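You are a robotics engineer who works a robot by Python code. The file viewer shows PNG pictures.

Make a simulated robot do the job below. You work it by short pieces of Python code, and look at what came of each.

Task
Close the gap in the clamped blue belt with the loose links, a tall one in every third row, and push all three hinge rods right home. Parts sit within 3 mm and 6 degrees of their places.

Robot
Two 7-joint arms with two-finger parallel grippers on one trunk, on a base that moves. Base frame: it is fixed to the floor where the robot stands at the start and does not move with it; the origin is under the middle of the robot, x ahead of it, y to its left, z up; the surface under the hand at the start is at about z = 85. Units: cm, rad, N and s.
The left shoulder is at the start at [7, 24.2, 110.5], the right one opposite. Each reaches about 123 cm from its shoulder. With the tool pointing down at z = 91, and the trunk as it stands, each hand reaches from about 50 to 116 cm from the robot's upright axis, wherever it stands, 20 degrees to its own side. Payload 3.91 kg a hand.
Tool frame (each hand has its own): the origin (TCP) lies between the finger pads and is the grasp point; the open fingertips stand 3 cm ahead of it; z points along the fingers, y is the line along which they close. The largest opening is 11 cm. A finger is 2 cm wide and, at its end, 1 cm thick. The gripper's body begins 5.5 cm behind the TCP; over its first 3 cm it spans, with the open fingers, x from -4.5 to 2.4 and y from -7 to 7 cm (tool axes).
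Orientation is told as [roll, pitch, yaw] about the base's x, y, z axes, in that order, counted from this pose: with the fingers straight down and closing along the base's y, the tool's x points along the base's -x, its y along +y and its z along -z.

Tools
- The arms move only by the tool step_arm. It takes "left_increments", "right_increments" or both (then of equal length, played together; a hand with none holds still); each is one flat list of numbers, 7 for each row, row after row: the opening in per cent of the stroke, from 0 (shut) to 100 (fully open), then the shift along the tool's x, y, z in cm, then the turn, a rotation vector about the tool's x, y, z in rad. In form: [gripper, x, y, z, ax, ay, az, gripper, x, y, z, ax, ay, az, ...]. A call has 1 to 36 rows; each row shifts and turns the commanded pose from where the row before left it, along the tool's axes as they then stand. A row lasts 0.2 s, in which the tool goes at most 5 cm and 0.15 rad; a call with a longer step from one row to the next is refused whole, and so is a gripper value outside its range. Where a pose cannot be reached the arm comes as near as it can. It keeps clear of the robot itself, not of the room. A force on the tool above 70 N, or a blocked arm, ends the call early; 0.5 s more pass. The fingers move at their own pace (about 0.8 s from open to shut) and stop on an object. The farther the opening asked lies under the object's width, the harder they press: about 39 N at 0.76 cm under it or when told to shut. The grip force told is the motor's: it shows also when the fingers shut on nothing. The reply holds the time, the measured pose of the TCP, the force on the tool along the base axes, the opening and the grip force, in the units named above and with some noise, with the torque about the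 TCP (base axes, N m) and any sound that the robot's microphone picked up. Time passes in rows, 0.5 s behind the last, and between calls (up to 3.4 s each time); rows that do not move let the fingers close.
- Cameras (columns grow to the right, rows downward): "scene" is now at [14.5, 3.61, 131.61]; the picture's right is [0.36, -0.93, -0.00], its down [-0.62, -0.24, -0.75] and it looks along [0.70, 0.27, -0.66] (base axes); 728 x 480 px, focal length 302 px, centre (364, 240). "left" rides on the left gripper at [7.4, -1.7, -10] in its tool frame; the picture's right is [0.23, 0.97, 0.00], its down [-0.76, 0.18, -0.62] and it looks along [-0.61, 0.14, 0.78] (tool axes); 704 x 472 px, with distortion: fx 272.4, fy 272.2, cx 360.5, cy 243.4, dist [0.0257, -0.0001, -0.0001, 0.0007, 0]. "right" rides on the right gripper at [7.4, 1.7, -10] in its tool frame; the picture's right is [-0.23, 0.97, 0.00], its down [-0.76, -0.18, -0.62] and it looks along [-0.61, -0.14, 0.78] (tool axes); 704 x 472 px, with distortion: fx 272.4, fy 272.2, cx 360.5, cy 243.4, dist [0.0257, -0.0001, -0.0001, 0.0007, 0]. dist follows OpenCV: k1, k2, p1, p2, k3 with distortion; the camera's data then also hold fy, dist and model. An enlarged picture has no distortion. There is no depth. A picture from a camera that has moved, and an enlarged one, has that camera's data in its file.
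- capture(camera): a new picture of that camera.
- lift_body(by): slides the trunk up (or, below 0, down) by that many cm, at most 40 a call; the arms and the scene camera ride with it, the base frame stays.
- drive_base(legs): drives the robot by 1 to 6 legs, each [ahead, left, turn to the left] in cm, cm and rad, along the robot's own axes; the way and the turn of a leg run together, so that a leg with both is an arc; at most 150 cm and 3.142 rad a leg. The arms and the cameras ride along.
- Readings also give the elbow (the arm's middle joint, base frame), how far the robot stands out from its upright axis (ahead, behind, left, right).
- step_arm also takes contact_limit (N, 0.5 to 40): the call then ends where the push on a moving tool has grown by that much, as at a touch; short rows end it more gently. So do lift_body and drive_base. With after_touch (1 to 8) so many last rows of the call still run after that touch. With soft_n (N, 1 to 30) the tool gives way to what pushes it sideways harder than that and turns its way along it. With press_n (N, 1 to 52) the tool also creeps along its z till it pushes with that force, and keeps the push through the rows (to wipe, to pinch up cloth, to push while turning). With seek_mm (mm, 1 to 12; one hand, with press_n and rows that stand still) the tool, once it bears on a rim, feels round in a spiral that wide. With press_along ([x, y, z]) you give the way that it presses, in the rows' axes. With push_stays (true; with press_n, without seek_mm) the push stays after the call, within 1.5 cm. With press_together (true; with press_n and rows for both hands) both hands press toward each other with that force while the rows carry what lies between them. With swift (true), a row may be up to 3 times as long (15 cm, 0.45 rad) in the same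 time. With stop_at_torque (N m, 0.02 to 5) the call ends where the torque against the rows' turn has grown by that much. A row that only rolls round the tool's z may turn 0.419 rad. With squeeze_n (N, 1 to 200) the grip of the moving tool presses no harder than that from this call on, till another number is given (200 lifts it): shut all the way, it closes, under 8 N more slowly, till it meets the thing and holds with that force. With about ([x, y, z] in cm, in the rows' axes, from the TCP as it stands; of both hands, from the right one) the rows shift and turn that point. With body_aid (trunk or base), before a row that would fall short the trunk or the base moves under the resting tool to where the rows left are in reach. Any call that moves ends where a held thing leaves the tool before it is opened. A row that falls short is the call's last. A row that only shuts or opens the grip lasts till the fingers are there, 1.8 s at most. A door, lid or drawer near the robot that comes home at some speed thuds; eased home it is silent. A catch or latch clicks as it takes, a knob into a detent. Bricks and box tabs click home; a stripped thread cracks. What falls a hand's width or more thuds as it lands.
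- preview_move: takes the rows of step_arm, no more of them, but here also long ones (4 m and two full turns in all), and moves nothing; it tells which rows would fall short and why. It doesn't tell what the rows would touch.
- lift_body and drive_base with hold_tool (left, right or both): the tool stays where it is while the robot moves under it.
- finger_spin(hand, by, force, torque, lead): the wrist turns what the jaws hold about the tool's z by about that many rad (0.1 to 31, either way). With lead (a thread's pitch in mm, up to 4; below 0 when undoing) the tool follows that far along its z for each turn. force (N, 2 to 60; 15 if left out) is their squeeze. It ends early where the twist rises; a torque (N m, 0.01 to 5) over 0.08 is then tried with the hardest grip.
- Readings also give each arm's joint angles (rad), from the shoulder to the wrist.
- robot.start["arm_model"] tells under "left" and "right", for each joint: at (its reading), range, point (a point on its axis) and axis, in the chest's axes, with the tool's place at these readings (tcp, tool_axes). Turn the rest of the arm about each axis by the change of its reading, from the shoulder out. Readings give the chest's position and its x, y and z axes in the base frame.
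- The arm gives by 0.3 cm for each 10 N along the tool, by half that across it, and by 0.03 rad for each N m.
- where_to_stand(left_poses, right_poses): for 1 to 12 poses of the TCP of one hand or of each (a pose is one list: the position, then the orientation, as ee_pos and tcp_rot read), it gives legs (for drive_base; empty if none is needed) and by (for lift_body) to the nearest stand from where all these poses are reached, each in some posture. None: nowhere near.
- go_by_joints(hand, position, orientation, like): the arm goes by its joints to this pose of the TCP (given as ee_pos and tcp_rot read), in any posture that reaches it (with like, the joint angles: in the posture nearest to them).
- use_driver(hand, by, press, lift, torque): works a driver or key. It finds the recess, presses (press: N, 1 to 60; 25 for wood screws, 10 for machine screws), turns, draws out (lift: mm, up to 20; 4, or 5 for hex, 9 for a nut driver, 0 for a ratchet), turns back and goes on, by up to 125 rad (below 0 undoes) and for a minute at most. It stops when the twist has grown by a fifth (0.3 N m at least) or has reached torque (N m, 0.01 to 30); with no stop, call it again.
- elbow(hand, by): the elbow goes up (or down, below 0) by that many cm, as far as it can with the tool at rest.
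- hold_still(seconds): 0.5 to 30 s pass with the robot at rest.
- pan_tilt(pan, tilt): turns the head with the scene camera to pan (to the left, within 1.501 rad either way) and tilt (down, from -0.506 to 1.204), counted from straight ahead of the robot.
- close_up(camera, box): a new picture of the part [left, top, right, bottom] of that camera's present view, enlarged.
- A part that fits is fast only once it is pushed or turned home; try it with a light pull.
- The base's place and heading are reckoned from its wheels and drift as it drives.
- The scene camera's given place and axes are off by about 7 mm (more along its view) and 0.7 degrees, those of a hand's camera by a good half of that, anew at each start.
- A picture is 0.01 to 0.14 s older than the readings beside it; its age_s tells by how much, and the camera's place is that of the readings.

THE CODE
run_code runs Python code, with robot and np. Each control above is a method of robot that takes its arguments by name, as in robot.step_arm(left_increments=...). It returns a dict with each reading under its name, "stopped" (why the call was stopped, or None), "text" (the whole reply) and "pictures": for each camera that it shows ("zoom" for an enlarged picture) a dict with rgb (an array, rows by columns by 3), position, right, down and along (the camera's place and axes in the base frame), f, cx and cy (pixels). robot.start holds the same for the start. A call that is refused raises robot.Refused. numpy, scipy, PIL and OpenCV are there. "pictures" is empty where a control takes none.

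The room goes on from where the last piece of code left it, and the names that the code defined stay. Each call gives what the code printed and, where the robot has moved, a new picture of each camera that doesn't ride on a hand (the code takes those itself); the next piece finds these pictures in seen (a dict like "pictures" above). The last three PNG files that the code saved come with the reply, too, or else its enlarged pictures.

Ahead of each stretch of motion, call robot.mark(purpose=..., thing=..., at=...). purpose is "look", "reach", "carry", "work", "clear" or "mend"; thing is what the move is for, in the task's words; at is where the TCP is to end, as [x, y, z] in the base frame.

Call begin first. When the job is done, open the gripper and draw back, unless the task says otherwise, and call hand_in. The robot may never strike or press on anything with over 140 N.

Request:
begin()

```text
The code runs in /workdir/runs/start0.
time: 0.0
left_ee_pos: [49.7, 47.21, 121.14]
left_tcp_rot: [0.0, -0.001, -0.001]
left_ft_force: [0.1, 0.4, -0.5]
left_torque: [-0.02, 0.0, -0.02]
left_finger_gap: 10.99
left_grip_force: 0.0
left_joint angles: [2.243, 1.422, -1.616, 2.15, 2.016, -2.016, 0.829]
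left_elbow: [16.6, 77.31, 117.55]
right_ee_pos: [73.74, -5.89, 115.62]
right_tcp_rot: [-0.002, 0.001, -0.001]
right_ft_force: [-0.6, -0.1, 0.1]
right_torque: [0.02, -0.07, 0.0]
right_finger_gap: 10.99
right_grip_force: 0.1
right_joint angles: [1.599, 0.515, -1.127, 1.749, -1.464, 2.012, -1.88]
right_elbow: [55.57, -47.73, 113.37]
trunk travel left (down, up): [-55.0, 39.0]
robot x, y, heading: [0.02, -0.09, -0.0]
stands out: [79.5, 27.0, 85.9, 56.9]
chest position: [0.96, 0.3, 110.44]
chest axes: [[1.0, 0.0, -0.0081], [0.0, 1.0, -0.0029], [0.0081, 0.0029, 1.0]]
head pan, tilt: [0.367, 0.719]
at 0 s; pictures: scene
```

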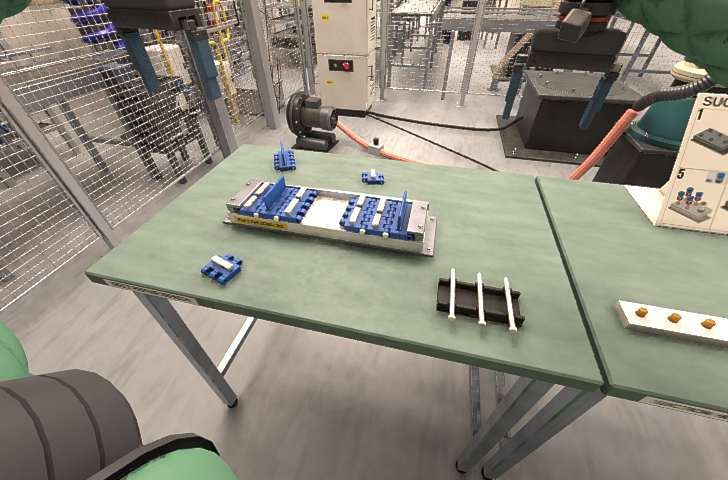

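```python
from PIL import Image
print(robot.start.keys())
sc=robot.start['pictures']['scene']
print({k:v for k,v in sc.items() if k!='rgb'})
r=robot.close_up(camera='scene',box=[215,150,445,280])
print({k:v for k,v in r['pictures']['zoom'].items() if k!='rgb'}, r['pictures']['zoom']['rgb'].shape)
z0=r['pictures']['zoom']
r=robot.close_up(camera='scene',box=[250,130,400,210])
r=robot.close_up(camera='scene',box=[420,255,540,345])
print(robot.start['arm_model'])
```

```text
dict_keys(['stopped', 'text', 'time', 'left_ee_pos', 'left_tcp_rot', 'left_ft_force', 'left_torque', 'left_finger_gap', 'left_grip_force', 'left_joint angles', 'left_elbow', 'right_ee_pos', 'right_tcp_rot', 'right_ft_force', 'right_torque', 'right_finger_gap', 'right_grip_force', 'right_joint angles', 'right_elbow', 'trunk travel left (down, up)', 'robot x, y, heading', 'stands out', 'chest position', 'chest axes', 'head pan, tilt', 'pictures', 'arm_model'])
{'position': array([ 14.5 ,   3.61, 131.61]), 'right': array([ 3.590e-01, -9.334e-01, -2.000e-04]), 'down': array([-0.6203, -0.2384, -0.7472]), 'along': array([ 0.6974,  0.2684, -0.6646]), 'f': 302.2, 'cx': 364.0, 'cy': 240.0, 'age_s': 0.024}
{'position': array([ 14.5 ,   3.61, 131.61]), 'right': array([ 3.590e-01, -9.334e-01, -2.000e-04]), 'down': array([-0.6203, -0.2384, -0.7472]), 'along': array([ 0.6974,  0.2684, -0.6646]), 'f': 956.5, 'cx': 471.6, 'cy': 319.1, 'age_s': 0.024} (480, 728, 3)
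{'left': {'at': [2.24275, 1.42192, -1.61635, 2.15025, 2.01638, -2.01673, 0.82851], 'range': [[-1.15192, 2.96706], [-0.40143, 2.56563], [-2.56563, 2.56563], [0.03491, 2.51327], [-2.86234, 2.86234], [-2.00713, 2.00713], [-3.00197, 3.00197]], 'point': [[6.1, 15.27, 0.17], [6.1, 23.93, 0.19], [7.97, 39.97, 1.75], [15.3, 76.84, 7.56], [26.92, 68.96, 16.03], [47.4, 46.32, 30.88], [47.49, 46.35, 25.38]], 'axis': [[0.0, -1.0, -0.0029], [-0.6288, -0.0022, 0.7776], [-0.1153, -0.9887, -0.0961], [0.5931, 0.0091, -0.805], [-0.6035, 0.6668, -0.4372], [-0.7365, -0.6763, -0.0148], [-0.0154, -0.0051, 0.9999]], 'slides': [False, False, False, False, False, False, False], 'tcp': [47.7, 46.42, 11.88], 'tool_axes': [[-0.9999, -0.0005, -0.0154], [-0.0006, 1.0, 0.0051], [0.0154, 0.0051, -0.9999]]}, 'right': {'at': [1.59872, 0.5147, -1.12696, 1.74917, -1.46433, 2.01202, -1.87902], 'range': [[-1.15192, 2.96706], [-0.40143, 2.56563], [-2.56563, 2.56563], [0.03491, 2.51327], [-2.86234, 2.86234], [-2.00713, 2.00713], [-3.00197, 3.00197]], 'point': [[6.1, -15.9, 0.08], [6.1, -24.57, 0.05], [20.22, -32.55, 0.54], [54.74, -48.28, 3.34], [62.47, -35.83, 10.69], [71.56, -6.64, 25.45], [71.65, -6.62, 19.96]], 'axis': [[0.0, -1.0, -0.0029], [0.0361, 0.0029, -0.9993], [0.8699, -0.4924, 0.03], [-0.2438, -0.3763, 0.8938], [0.2677, 0.8597, 0.435], [-0.9528, 0.3034, -0.0132], [0.0153, 0.0044, -0.9999]], 'slides': [False, False, False, False, False, False, False], 'tcp': [71.85, -6.56, 6.46], 'tool_axes': [[-0.9999, 0.0001, -0.0153], [0.0, 1.0, 0.0044], [0.0153, 0.0044, -0.9999]]}}
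at 0 s; pictures: 002_zoom.png, 003_zoom.png, 004_zoom.png
```

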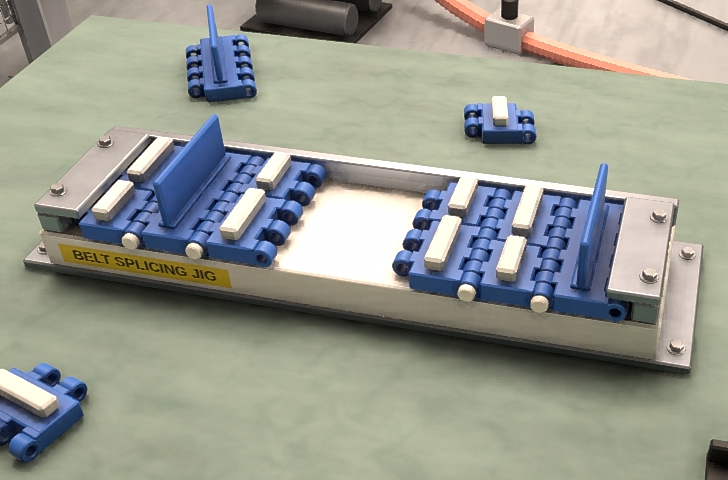

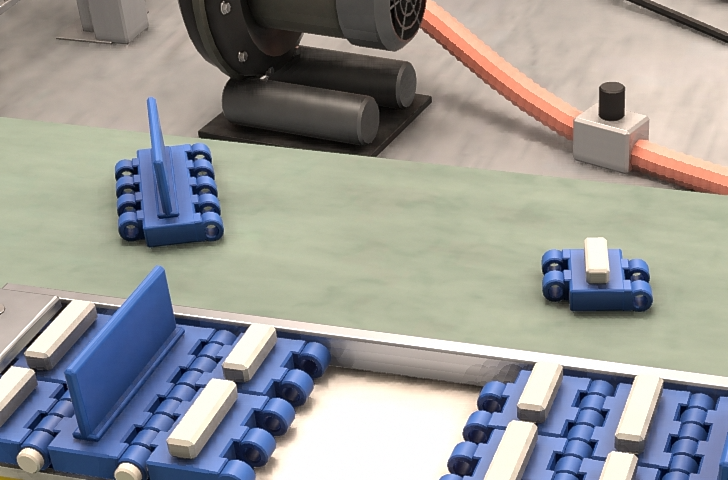

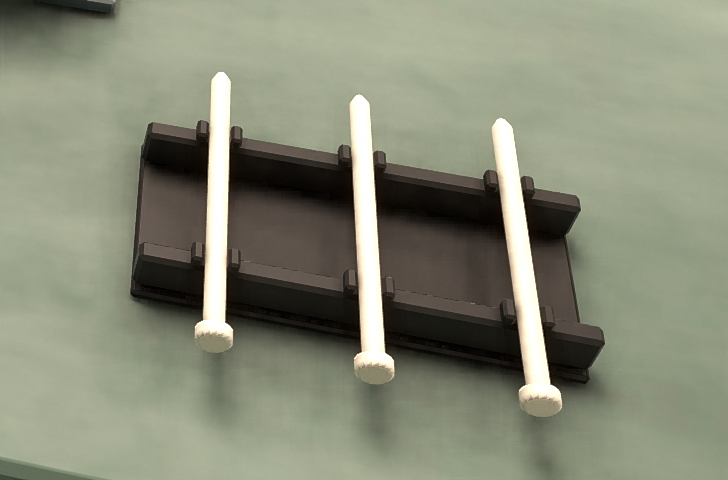

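```python
def save(p,name):
    Image.fromarray(p['rgb']).save(name)
P={}
P['l0']=robot.capture(camera='left')['pictures']['left']
P['r0']=robot.capture(camera='right')['pictures']['right']
save(P['l0'],'l0.png');save(P['r0'],'r0.png')
P['zA']=robot.close_up(camera='scene',box=[180,235,270,295])['pictures']['zoom']
save(P['zA'],'zA.png')
for k in ['l0','r0']: print({a:v for a,v in P[k].items() if a!='rgb'})
```

```text
{'position': array([ 42.24,  45.4 , 131.15]), 'right': array([-2.261e-01,  9.741e-01, -2.000e-04]), 'down': array([0.7618, 0.177 , 0.6231]), 'along': array([ 0.607 ,  0.1408, -0.7821]), 'f': 272.4, 'cx': 360.5, 'cy': 243.4, 'fy': 272.2, 'dist': array([ 0.0257, -0.0001, -0.0001,  0.0007,  0.    ]), 'model': 'radial', 'age_s': 0.017}
{'position': array([ 66.45,  -4.07, 125.77]), 'right': array([ 0.2277,  0.9737, -0.0029]), 'down': array([ 0.762 , -0.1763,  0.6231]), 'along': array([ 0.6063, -0.1441, -0.7821]), 'f': 272.4, 'cx': 360.5, 'cy': 243.4, 'fy': 272.2, 'dist': array([ 0.0257, -0.0001, -0.0001,  0.0007,  0.    ]), 'model': 'radial', 'age_s': 0.039}
at 0 s; pictures: l0.png, r0.png, zA.png
```

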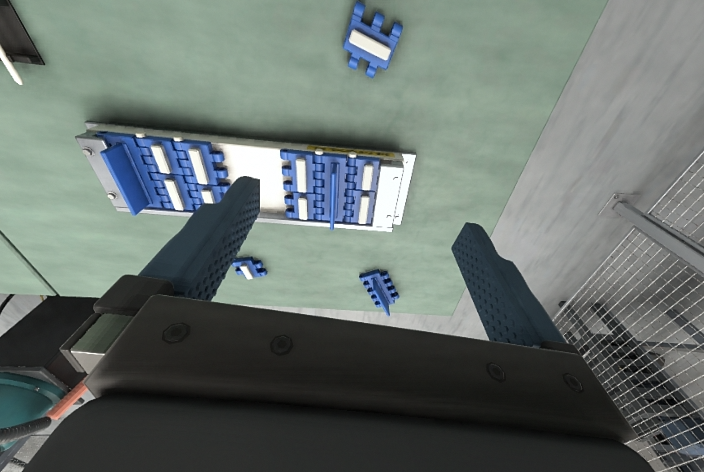

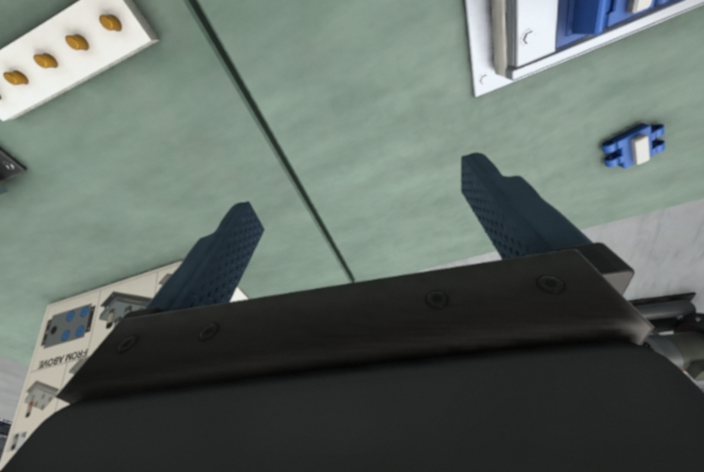

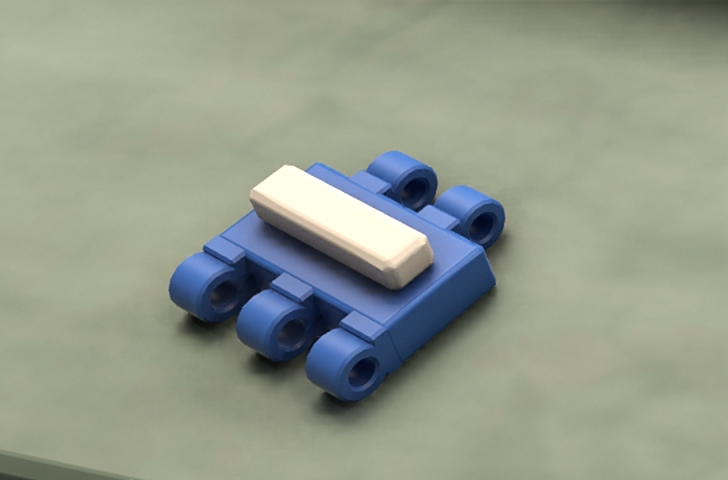

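```python
def zoom(cam,box,name):
    p=robot.close_up(camera=cam,box=box)['pictures']['zoom'];P[name]=p;save(p,name+'.png');return p
zoom('left',[70,110,250,230],'l0a')
zoom('left',[250,130,430,250],'l0b')
zoom('left',[315,0,435,80],'l0c')
for k in ['l0a','l0b']: print({a:v for a,v in P[k].items() if a!='rgb'})
```

```text
{'position': array([ 42.24,  45.4 , 131.15]), 'right': array([-2.261e-01,  9.741e-01, -2.000e-04]), 'down': array([0.7618, 0.177 , 0.6231]), 'along': array([ 0.607 ,  0.1408, -0.7821]), 'f': 1082.4, 'cx': 1132.1, 'cy': 525.3, 'age_s': 0.017}
{'position': array([ 42.24,  45.4 , 131.15]), 'right': array([-2.261e-01,  9.741e-01, -2.000e-04]), 'down': array([0.7618, 0.177 , 0.6231]), 'along': array([ 0.607 ,  0.1408, -0.7821]), 'f': 1068.5, 'cx': 431.9, 'cy': 445.3, 'age_s': 0.017}
at 0 s; pictures: l0a.png, l0b.png, l0c.png
```

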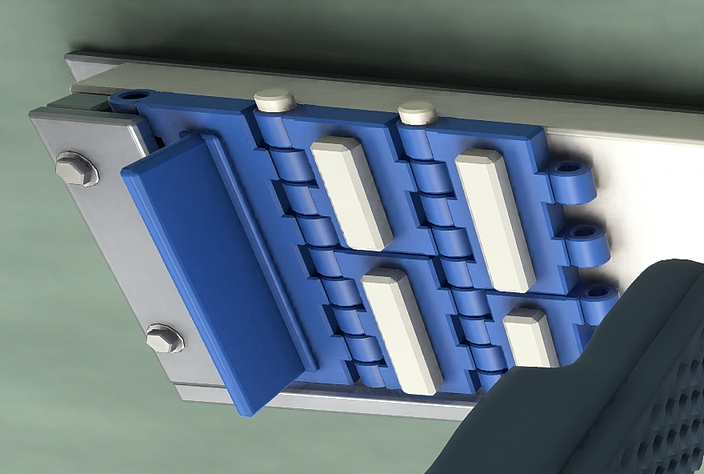

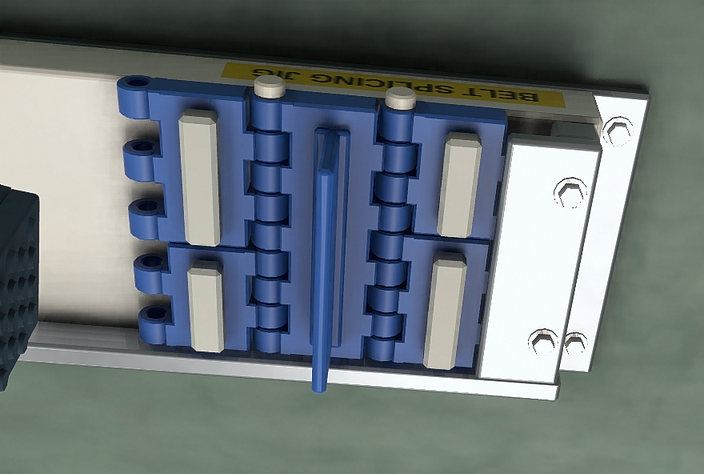

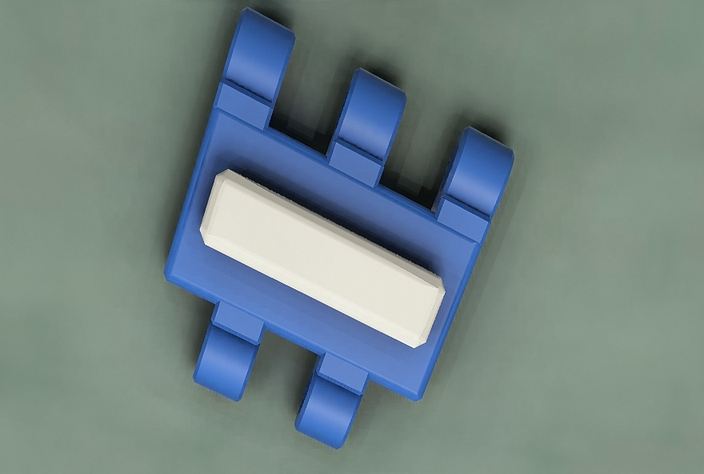

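```python
zoom('left',[335,258,425,318],'l0d')
zoom('right',[580,110,690,184],'r0a')
zoom('scene',[245,135,325,188],'sT')
```

```text
at 0 s; pictures: l0d.png, r0a.png, sT.png
```

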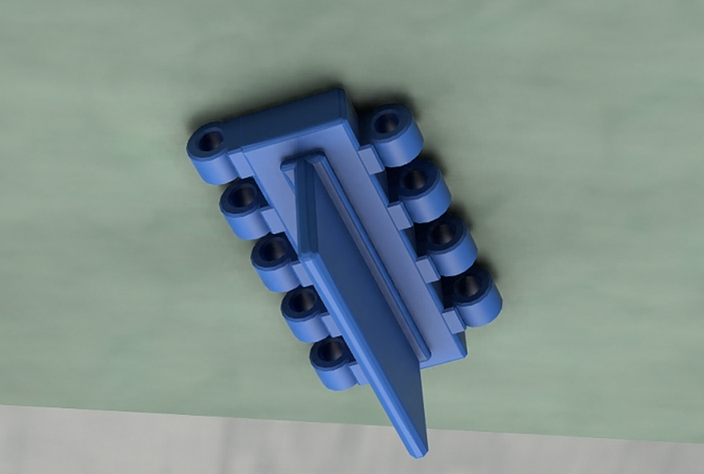

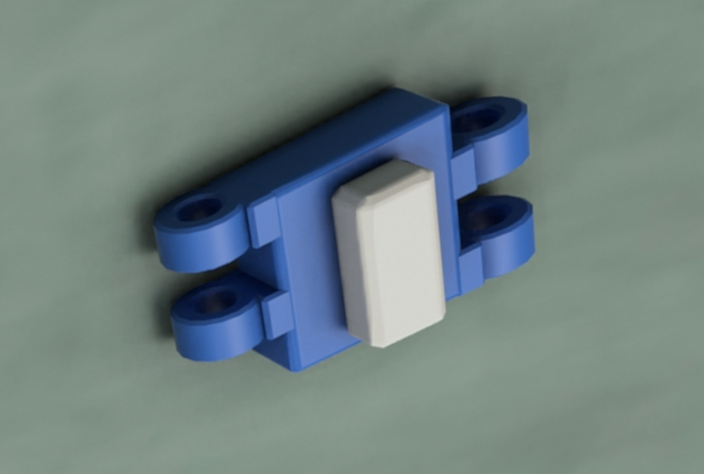

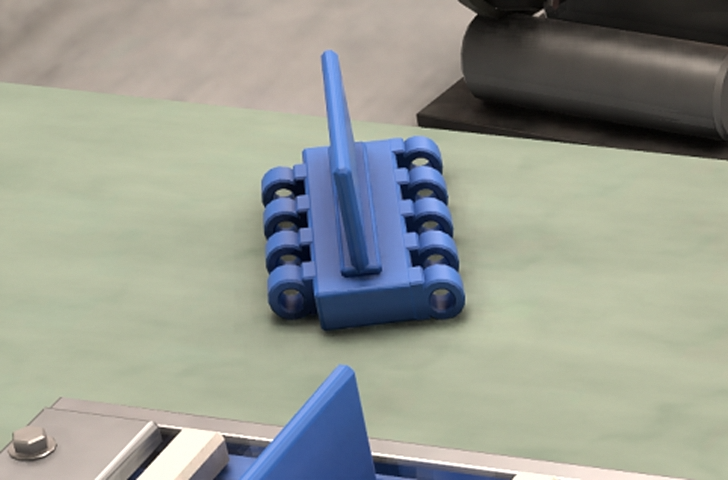

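```python
import cv2
from scipy.spatial.transform import Rotation as Rot
from scipy.optimize import least_squares
np.set_printoptions(precision=3,suppress=True,linewidth=160)
def Rc(p): return np.array([p['right'],p['down'],p['along']])
def ray(p,u,v):
    if 'dist' in p:
        K=np.array([[p['f'],0,p['cx']],[0,p['fy'],p['cy']],[0,0,1]])
        x,y=cv2.undistortPoints(np.array([[[u,v]]],float),K,np.array(p['dist']))[0,0]
    else: x,y=(u-p['cx'])/p['f'],(v-p['cy'])/p['f']
    d=np.array([x,y,1])@Rc(p); return np.array(p['position']),d/np.linalg.norm(d)
def onz(p,u,v,z):
    o,d=ray(p,u,v); return o+d*(z-o[2])/d[2]
def proj(p,X):
    X=np.atleast_2d(X); c=(X-p['position'])@Rc(p).T
    x=c[:,0]/c[:,2];y=c[:,1]/c[:,2]
    if 'dist' in p:
        k1,k2,p1,p2,k3=p['dist'];r2=x*x+y*y;k=1+k1*r2+k2*r2*r2
        x,y=x*k+2*p1*x*y+p2*(r2+2*x*x),y*k+p1*(r2+2*y*y)+2*p2*x*y
        return np.c_[x*p['f']+p['cx'],y*p['fy']+p['cy']]
    return np.c_[x*p['f']+p['cx'],y*p['f']+p['cy']]
def tri(obs):
    A=np.zeros((3,3));b=np.zeros(3);rs=[]
    for p,u,v in obs:
        o,d=ray(p,u,v);M=np.eye(3)-np.outer(d,d);A+=M;b+=M@o;rs.append((o,M))
    X=np.linalg.solve(A,b);return X,[round(float(np.linalg.norm(M@(X-o))),2) for o,M in rs]
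zoom('scene',[215,170,335,249],'sL')
zoom('scene',[325,180,445,259],'sR')
zoom('left',[265,140,383,219],'l0e')
```

```text
at 0 s; pictures: sL.png, sR.png, l0e.png
```

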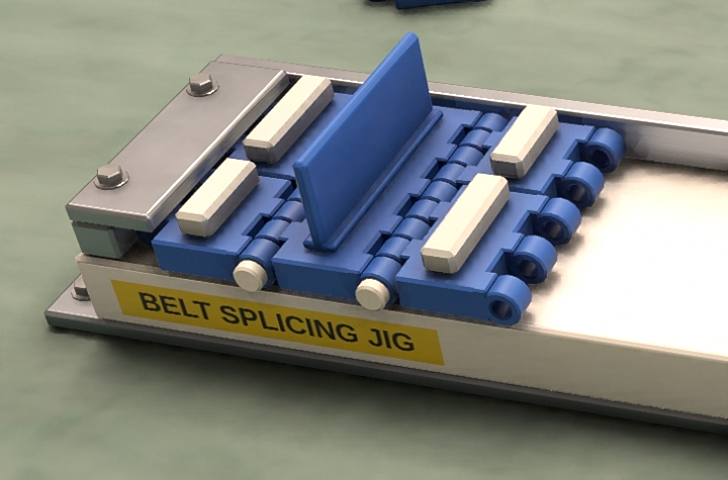

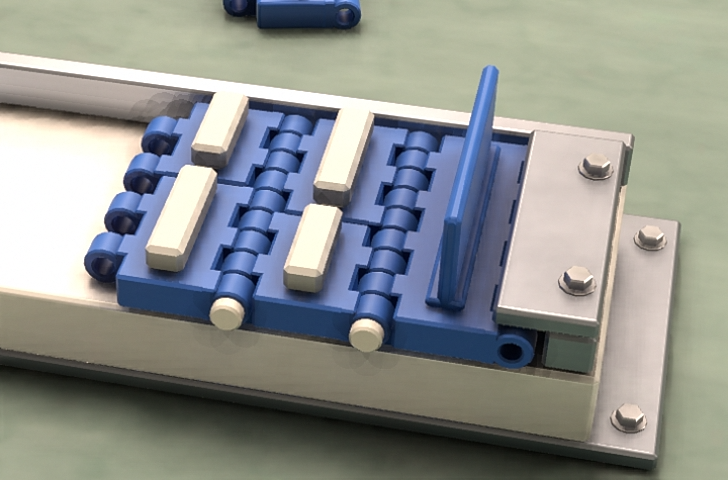

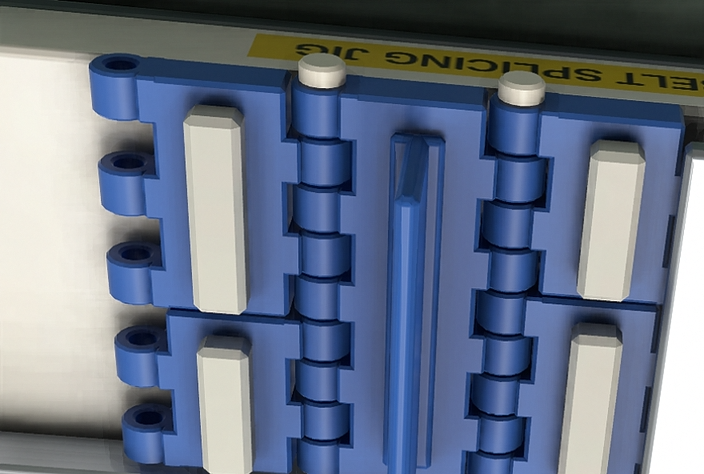

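```python
pts={
'headA(0/1)':[(P['sL'],249,277),(P['l0e'],522,80),],
'headB(1/2)':[(P['sL'],371,295),(P['l0e'],322,62)],
'hole2':[(P['sL'],503,310),(P['l0e'],118,65)],
'headC(5/6)':[(P['sR'],226,315),(P['l0a'],416,108)],
'headD(6/7)':[(P['sR'],365,336),(P['l0a'],274,96)],
'hole7':[(P['sR'],512,351),(P['l0a'],131,96)],
'hole5':[(P['sR'],103,266),(P['l0a'],569,168)],
'flL near top':[(P['sL'],299,162),(P['l0b'],325,172)],
'flL far top':[(P['sL'],412,35),(P['l0b'],320,389)],
'flR near top':[(P['sR'],453,222),(P['l0a'],126,172)],
'flR far top':[(P['sR'],490,68),(P['l0a'],245,414)],
'boltRn':[(P['sR'],577,274),(P['l0a'],70,168)],
'boltRf':[(P['sR'],596,161),(P['l0a'],160,338)],
'boltLn':[(P['sL'],110,169),(P['l0b'],570,193)],
'boltLf':[(P['sL'],201,79),(P['l0b'],543,343)],
'tall near top':[(P['sT'],344,172),(P['l0d'],308,258)],
'tall far top':[(P['sT'],329,53),(P['l0d'],421,455)],
'tall hole R':[(P['sT'],443,300),(P['l0d'],208,141)],
'tall hole L':[(P['sT'],291,301),(P['l0d'],386,122)],
}
for k,o in pts.items(): print(k,*tri(o))
```

```text
headA(0/1) [57.969 47.57  88.915] [0.27, 0.27]
headB(1/2) [58.604 42.418 89.027] [0.22, 0.22]
hole2 [59.812 37.301 88.943] [0.11, 0.11]
headC(5/6) [61.189 21.995 89.335] [0.01, 0.01]
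headD(6/7) [61.851 16.963 89.408] [0.03, 0.03]
hole7 [62.947 11.882 89.489] [0.11, 0.11]
hole5 [62.368 27.349 89.164] [0.01, 0.01]
flL near top [59.746 45.218 93.653] [0.2, 0.2]
flL far top [69.783 46.705 93.345] [0.14, 0.14]
flR near top [63.529 14.537 94.02 ] [0.13, 0.13]
flR far top [73.383 15.895 94.007] [0.17, 0.17]
boltRn [65.343 10.415 91.519] [0.07, 0.07]
boltRf [72.446 11.323 91.407] [0.08, 0.08]
boltLn [59.771 54.958 90.94 ] [0.35, 0.35]
boltLf [67.05  56.095 90.701] [0.28, 0.28]
tall near top [88.125 59.28  88.742] [0.08, 0.08]
tall far top [96.549 65.299 88.646] [0.08, 0.08]
tall hole R [88.465 56.345 84.245] [0.07, 0.07]
tall hole L [86.626 61.531 84.092] [0.13, 0.13]
at 0 s; pictures: none, as the robot has not moved
```

```python
zoom('left',[170,160,290,240],'l0f1')
zoom('left',[425,210,545,290],'l0f2')
zoom('scene',[100,10,250,110],'sFL')
for sy in (-1,1):
  for sx in (-1,1):
    X=np.array([49.7,47.21,121.14])+[sx*1,sy*5.5,-3]
    print(sx,sy,proj(P['l0f1' if sy<0 else 'l0f2'],X),proj(P['sFL'],X))
```

```text
-1 -1 [[517.954  36.041]] [[486.371 421.97 ]]
1 -1 [[517.907 240.131]] [[534.457 402.877]]
-1 1 [[225.868  -4.403]] [[212.877 383.038]]
1 1 [[136.229 161.234]] [[266.017 366.281]]
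at 0 s; pictures: l0f1.png, l0f2.png, sFL.png
```

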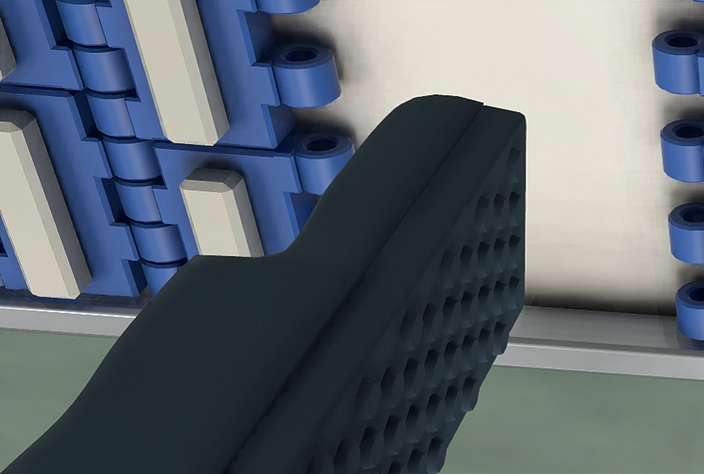

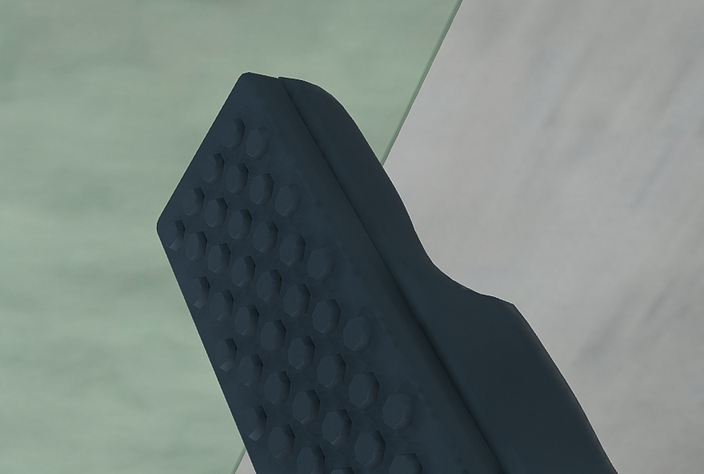

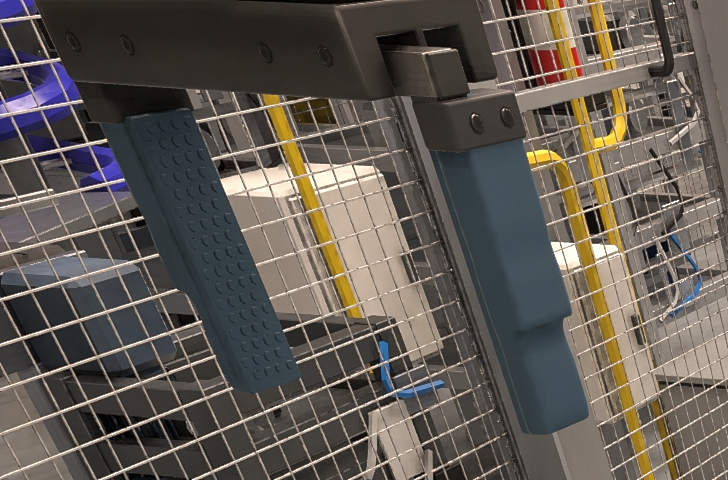

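```python
R0=np.diag([-1.,1,-1])
def toolR(rpy): return Rot.from_euler('xyz',rpy).as_matrix()@R0
def corr(p,x):
    # x: 3 shift (camera axes), 3 rotvec (camera axes)
    q=dict(p);R=Rc(p);q['position']=np.array(p['position'])+x[:3]@R
    R2=Rot.from_rotvec(x[3:6]).as_matrix().T@R
    q['right'],q['down'],q['along']=R2;return q
S=robot.start
TL=np.array(S['left_ee_pos']);RL=toolR(S['left_tcp_rot'])
fobs=[('l0f1',1,-1,525,113),('l0f1',-1,-1,525,305),('l0f2',1,1,243,72),('l0f2',-1,1,156,229),('sFL',1,1,238,393),('sFL',-1,1,299,378),('sFL',1,-1,522,432)]
names={id(v):k for k,v in P.items()}
def res(x,show=False):
    C={k:corr(v,x[:6] if k[0]=='l' else x[6:12]) for k,v in P.items()}
    r=list(x[:3]/0.3)+list(x[3:6]/0.005)+list(x[6:9]/0.5)+list(x[9:12]/0.008)
    tz,ty,tx=x[12:15];r+=[(tz-3)/0.15,(ty-5.5)/0.1,(tx-1)/0.1]
    for k,sx,sy,u,v in fobs:
        r+=list((proj(C[k],TL+RL@[sx*tx,sy*ty,tz])[0]-[u,v])/3)
    X={}
    for k,o in pts.items():
        X[k],_=tri([(C[names[id(p)]],u,v) for p,u,v in o])
        for p,u,v in o: r+=list((proj(C[names[id(p)]],X[k])[0]-[u,v])/2)
    for g in (['headA(0/1)','headB(1/2)','hole2','headC(5/6)','headD(6/7)','hole7','hole5'],['flL near top','flL far top','flR near top','flR far top'],['boltRn','boltRf','boltLn','boltLf'],['tall near top','tall far top']):
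        z=np.array([X[k][2] for k in g]);r+=list((z-z.mean())/0.07)
    if show:
        for k in X: print(k,X[k])
    return np.array(r)
s=least_squares(res,np.r_[np.zeros(12),3,5.5,1]);print(s.x,s.cost);print(res(s.x,True))
cal0=s.x.copy()
```

```text
[-0.116 -0.645  0.126 -0.002 -0.001 -0.002 -0.332 -0.25  -0.442 -0.001 -0.006 -0.004  2.918  5.502  0.965] 23.723598565534648
headA(0/1) [56.845 47.352 90.112]
headB(1/2) [57.534 42.377 90.147]
hole2 [58.778 37.415 89.993]
headC(5/6) [60.348 22.449 90.14 ]
headD(6/7) [61.06  17.491 90.148]
hole7 [62.191 12.474 90.175]
hole5 [61.41  27.708 90.068]
flL near top [58.543 45.068 94.783]
flL far top [68.123 46.459 94.616]
flR near top [62.723 15.114 94.673]
flR far top [72.265 16.489 94.764]
boltRn [64.543 11.039 92.184]
boltRf [71.431 11.972 92.152]
boltLn [58.436 54.417 92.259]
boltLf [65.344 55.44  92.167]
tall near top [85.299 58.372 90.518]
tall far top [93.054 63.992 90.612]
tall hole R [85.822 55.643 86.053]
tall hole L [83.913 60.553 86.007]
[-0.386 -2.152  0.421 -0.337 -0.123 -0.43  -0.665 -0.5   -0.885 -0.094 -0.758 -0.454 -0.546  0.022 -0.347 -0.008  0.009 -0.358  0.509  0.907 -0.432  0.052
 -0.662  3.555 -0.138 -0.116 -0.587 -1.103  0.045 -0.512  0.332 -0.541  0.643 -0.551  0.408 -0.598  0.74   0.163 -0.142  0.258 -0.282 -0.105  0.102 -0.082
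  0.076 -0.028  0.014 -0.021 -0.014  0.391 -0.513  0.414 -0.499  0.151 -0.171  0.162 -0.202 -0.486  0.38  -0.359  0.446 -0.42   0.442 -0.309  0.43   0.402
 -0.553  0.477 -0.556  0.401 -0.621  0.503 -0.599 -0.231  0.296 -0.277  0.226 -0.226  0.325 -0.264  0.243 -0.957  0.544 -0.725  0.743 -0.699  0.514 -0.511
  0.581  0.119 -0.097  0.246 -0.233 -0.048  0.118  0.072  0.028  0.31  -0.325  0.438 -0.498  0.264 -0.23   0.387 -0.39   0.002  0.495 -1.697  0.401  0.516
  0.905 -0.622  1.061 -1.334 -0.509  0.782 -0.099 -0.547  0.986 -0.339 -0.676  0.676]
at 0 s; pictures: none, as the robot has not moved
```

```python
def CC(k): return corr(P[k],cal0[:6] if k[0]=='l' else cal0[6:12] if k[0] in 'sz' else np.zeros(6))
for nm,a,b in [('body c1',(216,108),(384,327)),('body c2',(166,277),(482,247)),('body c3',(419,399),(316,163)),('body c4',(481,243),(204,245)),
  ('rib a',(216,176),(400,267)),('rib b',(204,229),(425,238)),('rib c',(441,293),(252,195)),('rib d',(420,343),(286,167))]:
    print(nm,*tri([(CC('l0c'),*a),(CC('zA'),*b)]))
th=np.radians(8.2);ex=np.array([np.cos(th),np.sin(th),0]);ey=np.array([-np.sin(th),np.cos(th),0])
O=np.array([58.778,37.415,90.1])
def J(X): return np.array([(X-O)@ex,(X-O)@ey,X[2]])
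print('jig')
for nm,a,b in [('row2 near corner top',('l0e',287,92),('sL',397,276)),('row2 long far',('l0e',153,306),('sL',550,200)),('rib near',('l0e',213,125),('sL',439,255)),('rib far',('l0e',222,313),('sL',491,176))]:
    X,e=tri([(CC(a[0]),*a[1:]),(CC(b[0]),*b[1:])]);print(nm,J(X),e)
for nm,uv in [('k0 near',(115,78)),('k0 far',(115,121)),('k2 near',(124,177)),('k2 far',(124,216)),('k4 near',(131,267)),('k4 far',(131,304)),('k6n',(138,351)),('k6f',(138,386)),('k8n',(145,430)),('k8f',(145,463)),('body edge',(156,150)),('body other',(290,120)),('notch',(283,160)),('rib l',(194,200)),('rib r',(233,200))]:
    print(nm,J(onz(CC('l0e'),*uv,91.0)),J(onz(CC('l0e'),*uv,91.9)))
print(J(onz(CC('l0e'),91,100,90.1)))
```

```text
body c1 [41.758 43.981 86.678] [0.03, 0.03]
body c2 [44.879 43.496 86.676] [0.02, 0.02]
body c3 [45.804 49.645 86.665] [0.03, 0.03]
body c4 [42.548 50.251 86.548] [0.2, 0.2]
rib a [42.908 44.2   87.584] [0.04, 0.04]
rib b [43.842 44.14  87.743] [0.04, 0.04]
rib c [43.691 49.485 87.519] [0.07, 0.07]
rib d [44.697 49.262 87.669] [0.03, 0.03]
jig
row2 near corner top [ 0.134  4.259 90.672] [0.07, 0.07]
row2 long far [ 6.377  0.546 90.569] [0.05, 0.05]
rib near [ 0.713  2.598 91.565] [0.01, 0.01]
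rib far [ 5.801  2.626 91.743] [0.03, 0.03]
k0 near [-0.04   0.137 91.   ] [-0.394  0.363 91.9  ]
k0 far [ 1.064  0.041 91.   ] [ 0.685  0.27  91.9  ]
k2 near [ 2.539  0.142 91.   ] [ 2.126  0.368 91.9  ]
k2 far [ 3.62   0.052 91.   ] [ 3.183  0.281 91.9  ]
k4 near [ 5.072  0.116 91.   ] [ 4.601  0.343 91.9  ]
k4 far [ 6.176  0.027 91.   ] [ 5.681  0.256 91.9  ]
k6n [ 7.613  0.103 91.   ] [ 7.085  0.33  91.9  ]
k6f [ 8.734  0.016 91.   ] [ 8.181  0.245 91.9  ]
k8n [10.177  0.101 91.   ] [ 9.591  0.328 91.9  ]
k8f [11.31   0.016 91.   ] [10.698  0.245 91.9  ]
body edge [ 1.74   1.012 91.   ] [ 1.345  1.218 91.9  ]
body other [ 0.657  4.415 91.   ] [ 0.287  4.544 91.9  ]
notch [ 1.726  4.215 91.   ] [ 1.332  4.349 91.9  ]
rib l [ 3.015  1.895 91.   ] [ 2.591  2.082 91.9  ]
rib r [ 2.927  2.901 91.   ] [ 2.505  3.065 91.9  ]
[ 0.941 -0.748 90.1  ]
at 0 s; pictures: none, as the robot has not moved
```

```python
from scipy import ndimage as ndi
G=dict(p=5.0,s=1.26,kw=1.1,R=0.75,t=1.5,bw=1.65,ec=0.04,rh=0.4,rw=0.65,rz=1.0,ri=0.45,ch=0.2,fw=0.25,fz=4.0,fi=0.6,hr=0.6,hl=0.5,rr=0.3)
KIND={'T':(9,[0,2,4,6,8],[1,3,5,7]),'L':(5,[0,2,4],[1,3]),'A':(4,[0,2],[1,3]),'B':(4,[1,3],[0,2])}
def boxp(lo,hi):
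    return np.r_[np.c_[np.eye(3),hi],np.c_[-np.eye(3),-np.array(lo)]]
def cylp(u0,u1,v,w,R,n=20):
    a=np.arange(n)*2*np.pi/n
    N=np.c_[0*a,np.cos(a),np.sin(a)]
    return np.r_[np.c_[N,N@[0,v,w]+R*0.99],[[1,0,0,u1],[-1,0,0,-u0]]]
class M:
    def __init__(s): s.X=[];s.T=[];s.sol=[];s.tag=[]
    def line(s,a,b,n,tag=''):
        a=np.array(a,float);b=np.array(b,float);f=(np.arange(n)+.5)/n*0.86+0.07
        s.X.append(a+f[:,None]*(b-a));s.T.append(np.tile((b-a)/np.linalg.norm(b-a),(n,1)));s.tag+=[tag]*n
    def circ(s,u,v,w,R,n,tag=''):
        a=(np.arange(n)+.5)*2*np.pi/n
        s.X.append(np.c_[u+0*a,v+R*np.cos(a),w+R*np.sin(a)]);s.T.append(np.c_[0*a,-np.sin(a),np.cos(a)]);s.tag+=[tag]*n
    def sil(s,u0,u1,v,w,R,cam,n,tag=''):
        d=np.array([cam[1]-v,cam[2]-w]);L=np.linalg.norm(d);a0=np.arctan2(d[1],d[0]);b=np.arccos(min(R/L,1))
        for a in (a0+b,a0-b): s.line([u0,v+R*np.cos(a),w+R*np.sin(a)],[u1,v+R*np.cos(a),w+R*np.sin(a)],n,tag)
    def rect(s,u,v,w,nu,nv,tag=''):
        for g in (-1,1): s.line([-u,g*v,w],[u,g*v,w],nu,tag);s.line([g*u,-v,w],[g*u,v,w],nv,tag)
    def done(s): s.X=np.vstack(s.X);s.T=np.vstack(s.T);s.tag=np.array(s.tag);return s
def linkm(kind,g,cam,sol=True):
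    n,km,kp=KIND[kind];m=M();hl=n*g['s']/2-g['ec'];t=g['t'];bw=g['bw'];R=g['R']
    m.rect(hl,bw,t,3*n,10,'body');m.rect(hl,bw,0,3*n,10,'bot')
    for a in(-1,1):
        for b in (-1,1): m.line([a*hl,b*bw,0],[a*hl,b*bw,t],3,'vert')
    if sol:m.sol.append(boxp([-hl,-bw,0],[hl,bw,t]))
    for sg,ks in((-1,km),(1,kp)):
        for k in ks:
            u=(k-(n-1)/2)*g['s'];v=sg*g['p']/2;h=g['kw']/2
            for e in(-1,1):
                m.circ(u+e*h,v,t/2,R-0.02,16,'kn');m.circ(u+e*h,v,t/2,g['rh'],10,'hole')
            m.sil(u-h,u+h,v,t/2,R,cam,4,'sil')
            if sol:
                m.sol.append(cylp(u-h,u+h,v,t/2,R))
                v0,v1=sorted([sg*(bw-.1),sg*(bw+.4)]);m.sol.append(boxp([u-h-0.06,v0,-0.05],[u+h+0.06,v1,t+.05]))
    if kind=='T':
        L=hl-g['fi'];w=g['fw'];z=t+g['fz'];m.rect(L,w,z,24,1,'fl')
        for a in(-1,1):
            for b in (-1,1): m.line([a*L,b*w,t+.4],[a*L,b*w,z],10,'fl')
        if sol:m.sol.append(boxp([-L,-w,t],[L,w,z]))
    else:
        L=hl-g['ri'];w=g['rw'];z=t+g['rz'];c=g['ch']
        m.rect(L-c,w-c,z,3*n,3,'ribt')
        for a in(-1,1):
            m.line([-L+c,a*w,z-c],[L-c,a*w,z-c],3*n,'rib');m.line([a*L,-w+c,z-c],[a*L,w-c,z-c],3,'rib')
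        if sol:
            pl=list(boxp([-L,-w,t],[L,w,z]));q=2**-.5
            for a in(-1,1):
                pl+=[[0,a*q,q,(w+z-c)*q],[a*q,0,q,(L+z-c)*q]]
                for b in(-1,1): pl+=[[a*q,b*q,0,(L+w-c)*q]]
            m.sol.append(np.array(pl))
    return m.done()
def hidden(o,X,sols,eps=0.06):
    # o camera, X points, same frame as sols
    D=X-o;L=np.linalg.norm(D,axis=1);D=D/L[:,None];h=np.zeros(len(X),bool)
    for S_ in sols:
        N=S_[:,:3];d=S_[:,3]-0.012-N@o;nd=D@N.T
        with np.errstate(all='ignore'): tt=d/nd
        t0=np.where(nd<0,tt,-1e9).max(1);t1=np.where(nd>0,tt,1e9).min(1)
        h|=(t0<t1)&(t0<L-eps)&(t1>0)
    return h
def Rz(a): return Rot.from_euler('z',a).as_matrix()
def beltparts(b,g):
    # b: x,y of belt's mid width on hinge 2/3, floor z, yaw
    R=Rz(b[3]);out=[]
    rows={0:'AL',1:'T',2:'LB',5:'LB',6:'AL',7:'T'}
    for i,ks in rows.items():
        s0=0
        for k in ks:
            n=KIND[k][0];out.append((k,np.array(b[:3])+R@[(s0+n/2-4.5)*g['s'],(2.5-i)*g['p'],0],R,'belt%d'%i));s0+=n
    return out
def place(b,g,row,s0,k):
    return np.array(b[:3])+Rz(b[3])@[(s0+KIND[k][0]/2-4.5)*g['s'],(2.5-row)*g['p'],0]
def mkmodel(k,g,cam,sol=True): return linkm(k,g,cam,sol)
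def world(parts,g,cam,sol=True):
    X=[];T=[];so=[];tg=[];nm=[]
    for k,c,R,name in parts:
        m=mkmodel(k,g,R.T@(cam-c),sol);X.append(m.X@R.T+c);T.append(m.T@R.T);tg.append(m.tag);nm+=[name]*len(m.X)
        for S_ in m.sol:
            N=S_[:,:3]@R.T;so.append(np.c_[N,S_[:,3]+N@c])
    return np.vstack(X),np.vstack(T),so,np.concatenate(tg),np.array(nm)
def overlay(p,parts,g,name,extra=[],sc=2):
    X,T,so,tg,nm=world(parts,g,p['position']);uv=proj(p,X);H,W=p['rgb'].shape[:2]
    ok=(uv[:,0]>0)&(uv[:,0]<W)&(uv[:,1]>0)&(uv[:,1]<H);ok[ok]=~hidden(p['position'],X[ok],so+extra)
    im=cv2.resize(p['rgb'],None,fx=sc,fy=sc,interpolation=cv2.INTER_CUBIC)
    for u,v in uv[ok]: cv2.circle(im,(int((u+.5)*sc*16-8),int((v+.5)*sc*16-8)),24,(255,40,0),-1,cv2.LINE_AA,4)
    Image.fromarray(im).save(name)
belt=np.r_[(O+ex*5.63)[:2],89.2,th]
poses={'L':np.array([43.75,46.84,85.15,np.radians(-102)]),'T':np.array([88.9,61.2,85.15,np.radians(35.9)]),'A':np.array([85,28,85.15,0.3])}
def loose(): return [(k,v[:3],Rz(v[3]),k) for k,v in poses.items()]
overlay(CC('l0c'),loose(),G,'o1.png');overlay(CC('l0e'),beltparts(belt,G),G,'o2.png');overlay(CC('sR'),beltparts(belt,G),G,'o3.png')
```

```text
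at 0 s; pictures: o1.png, o2.png, o3.png
```

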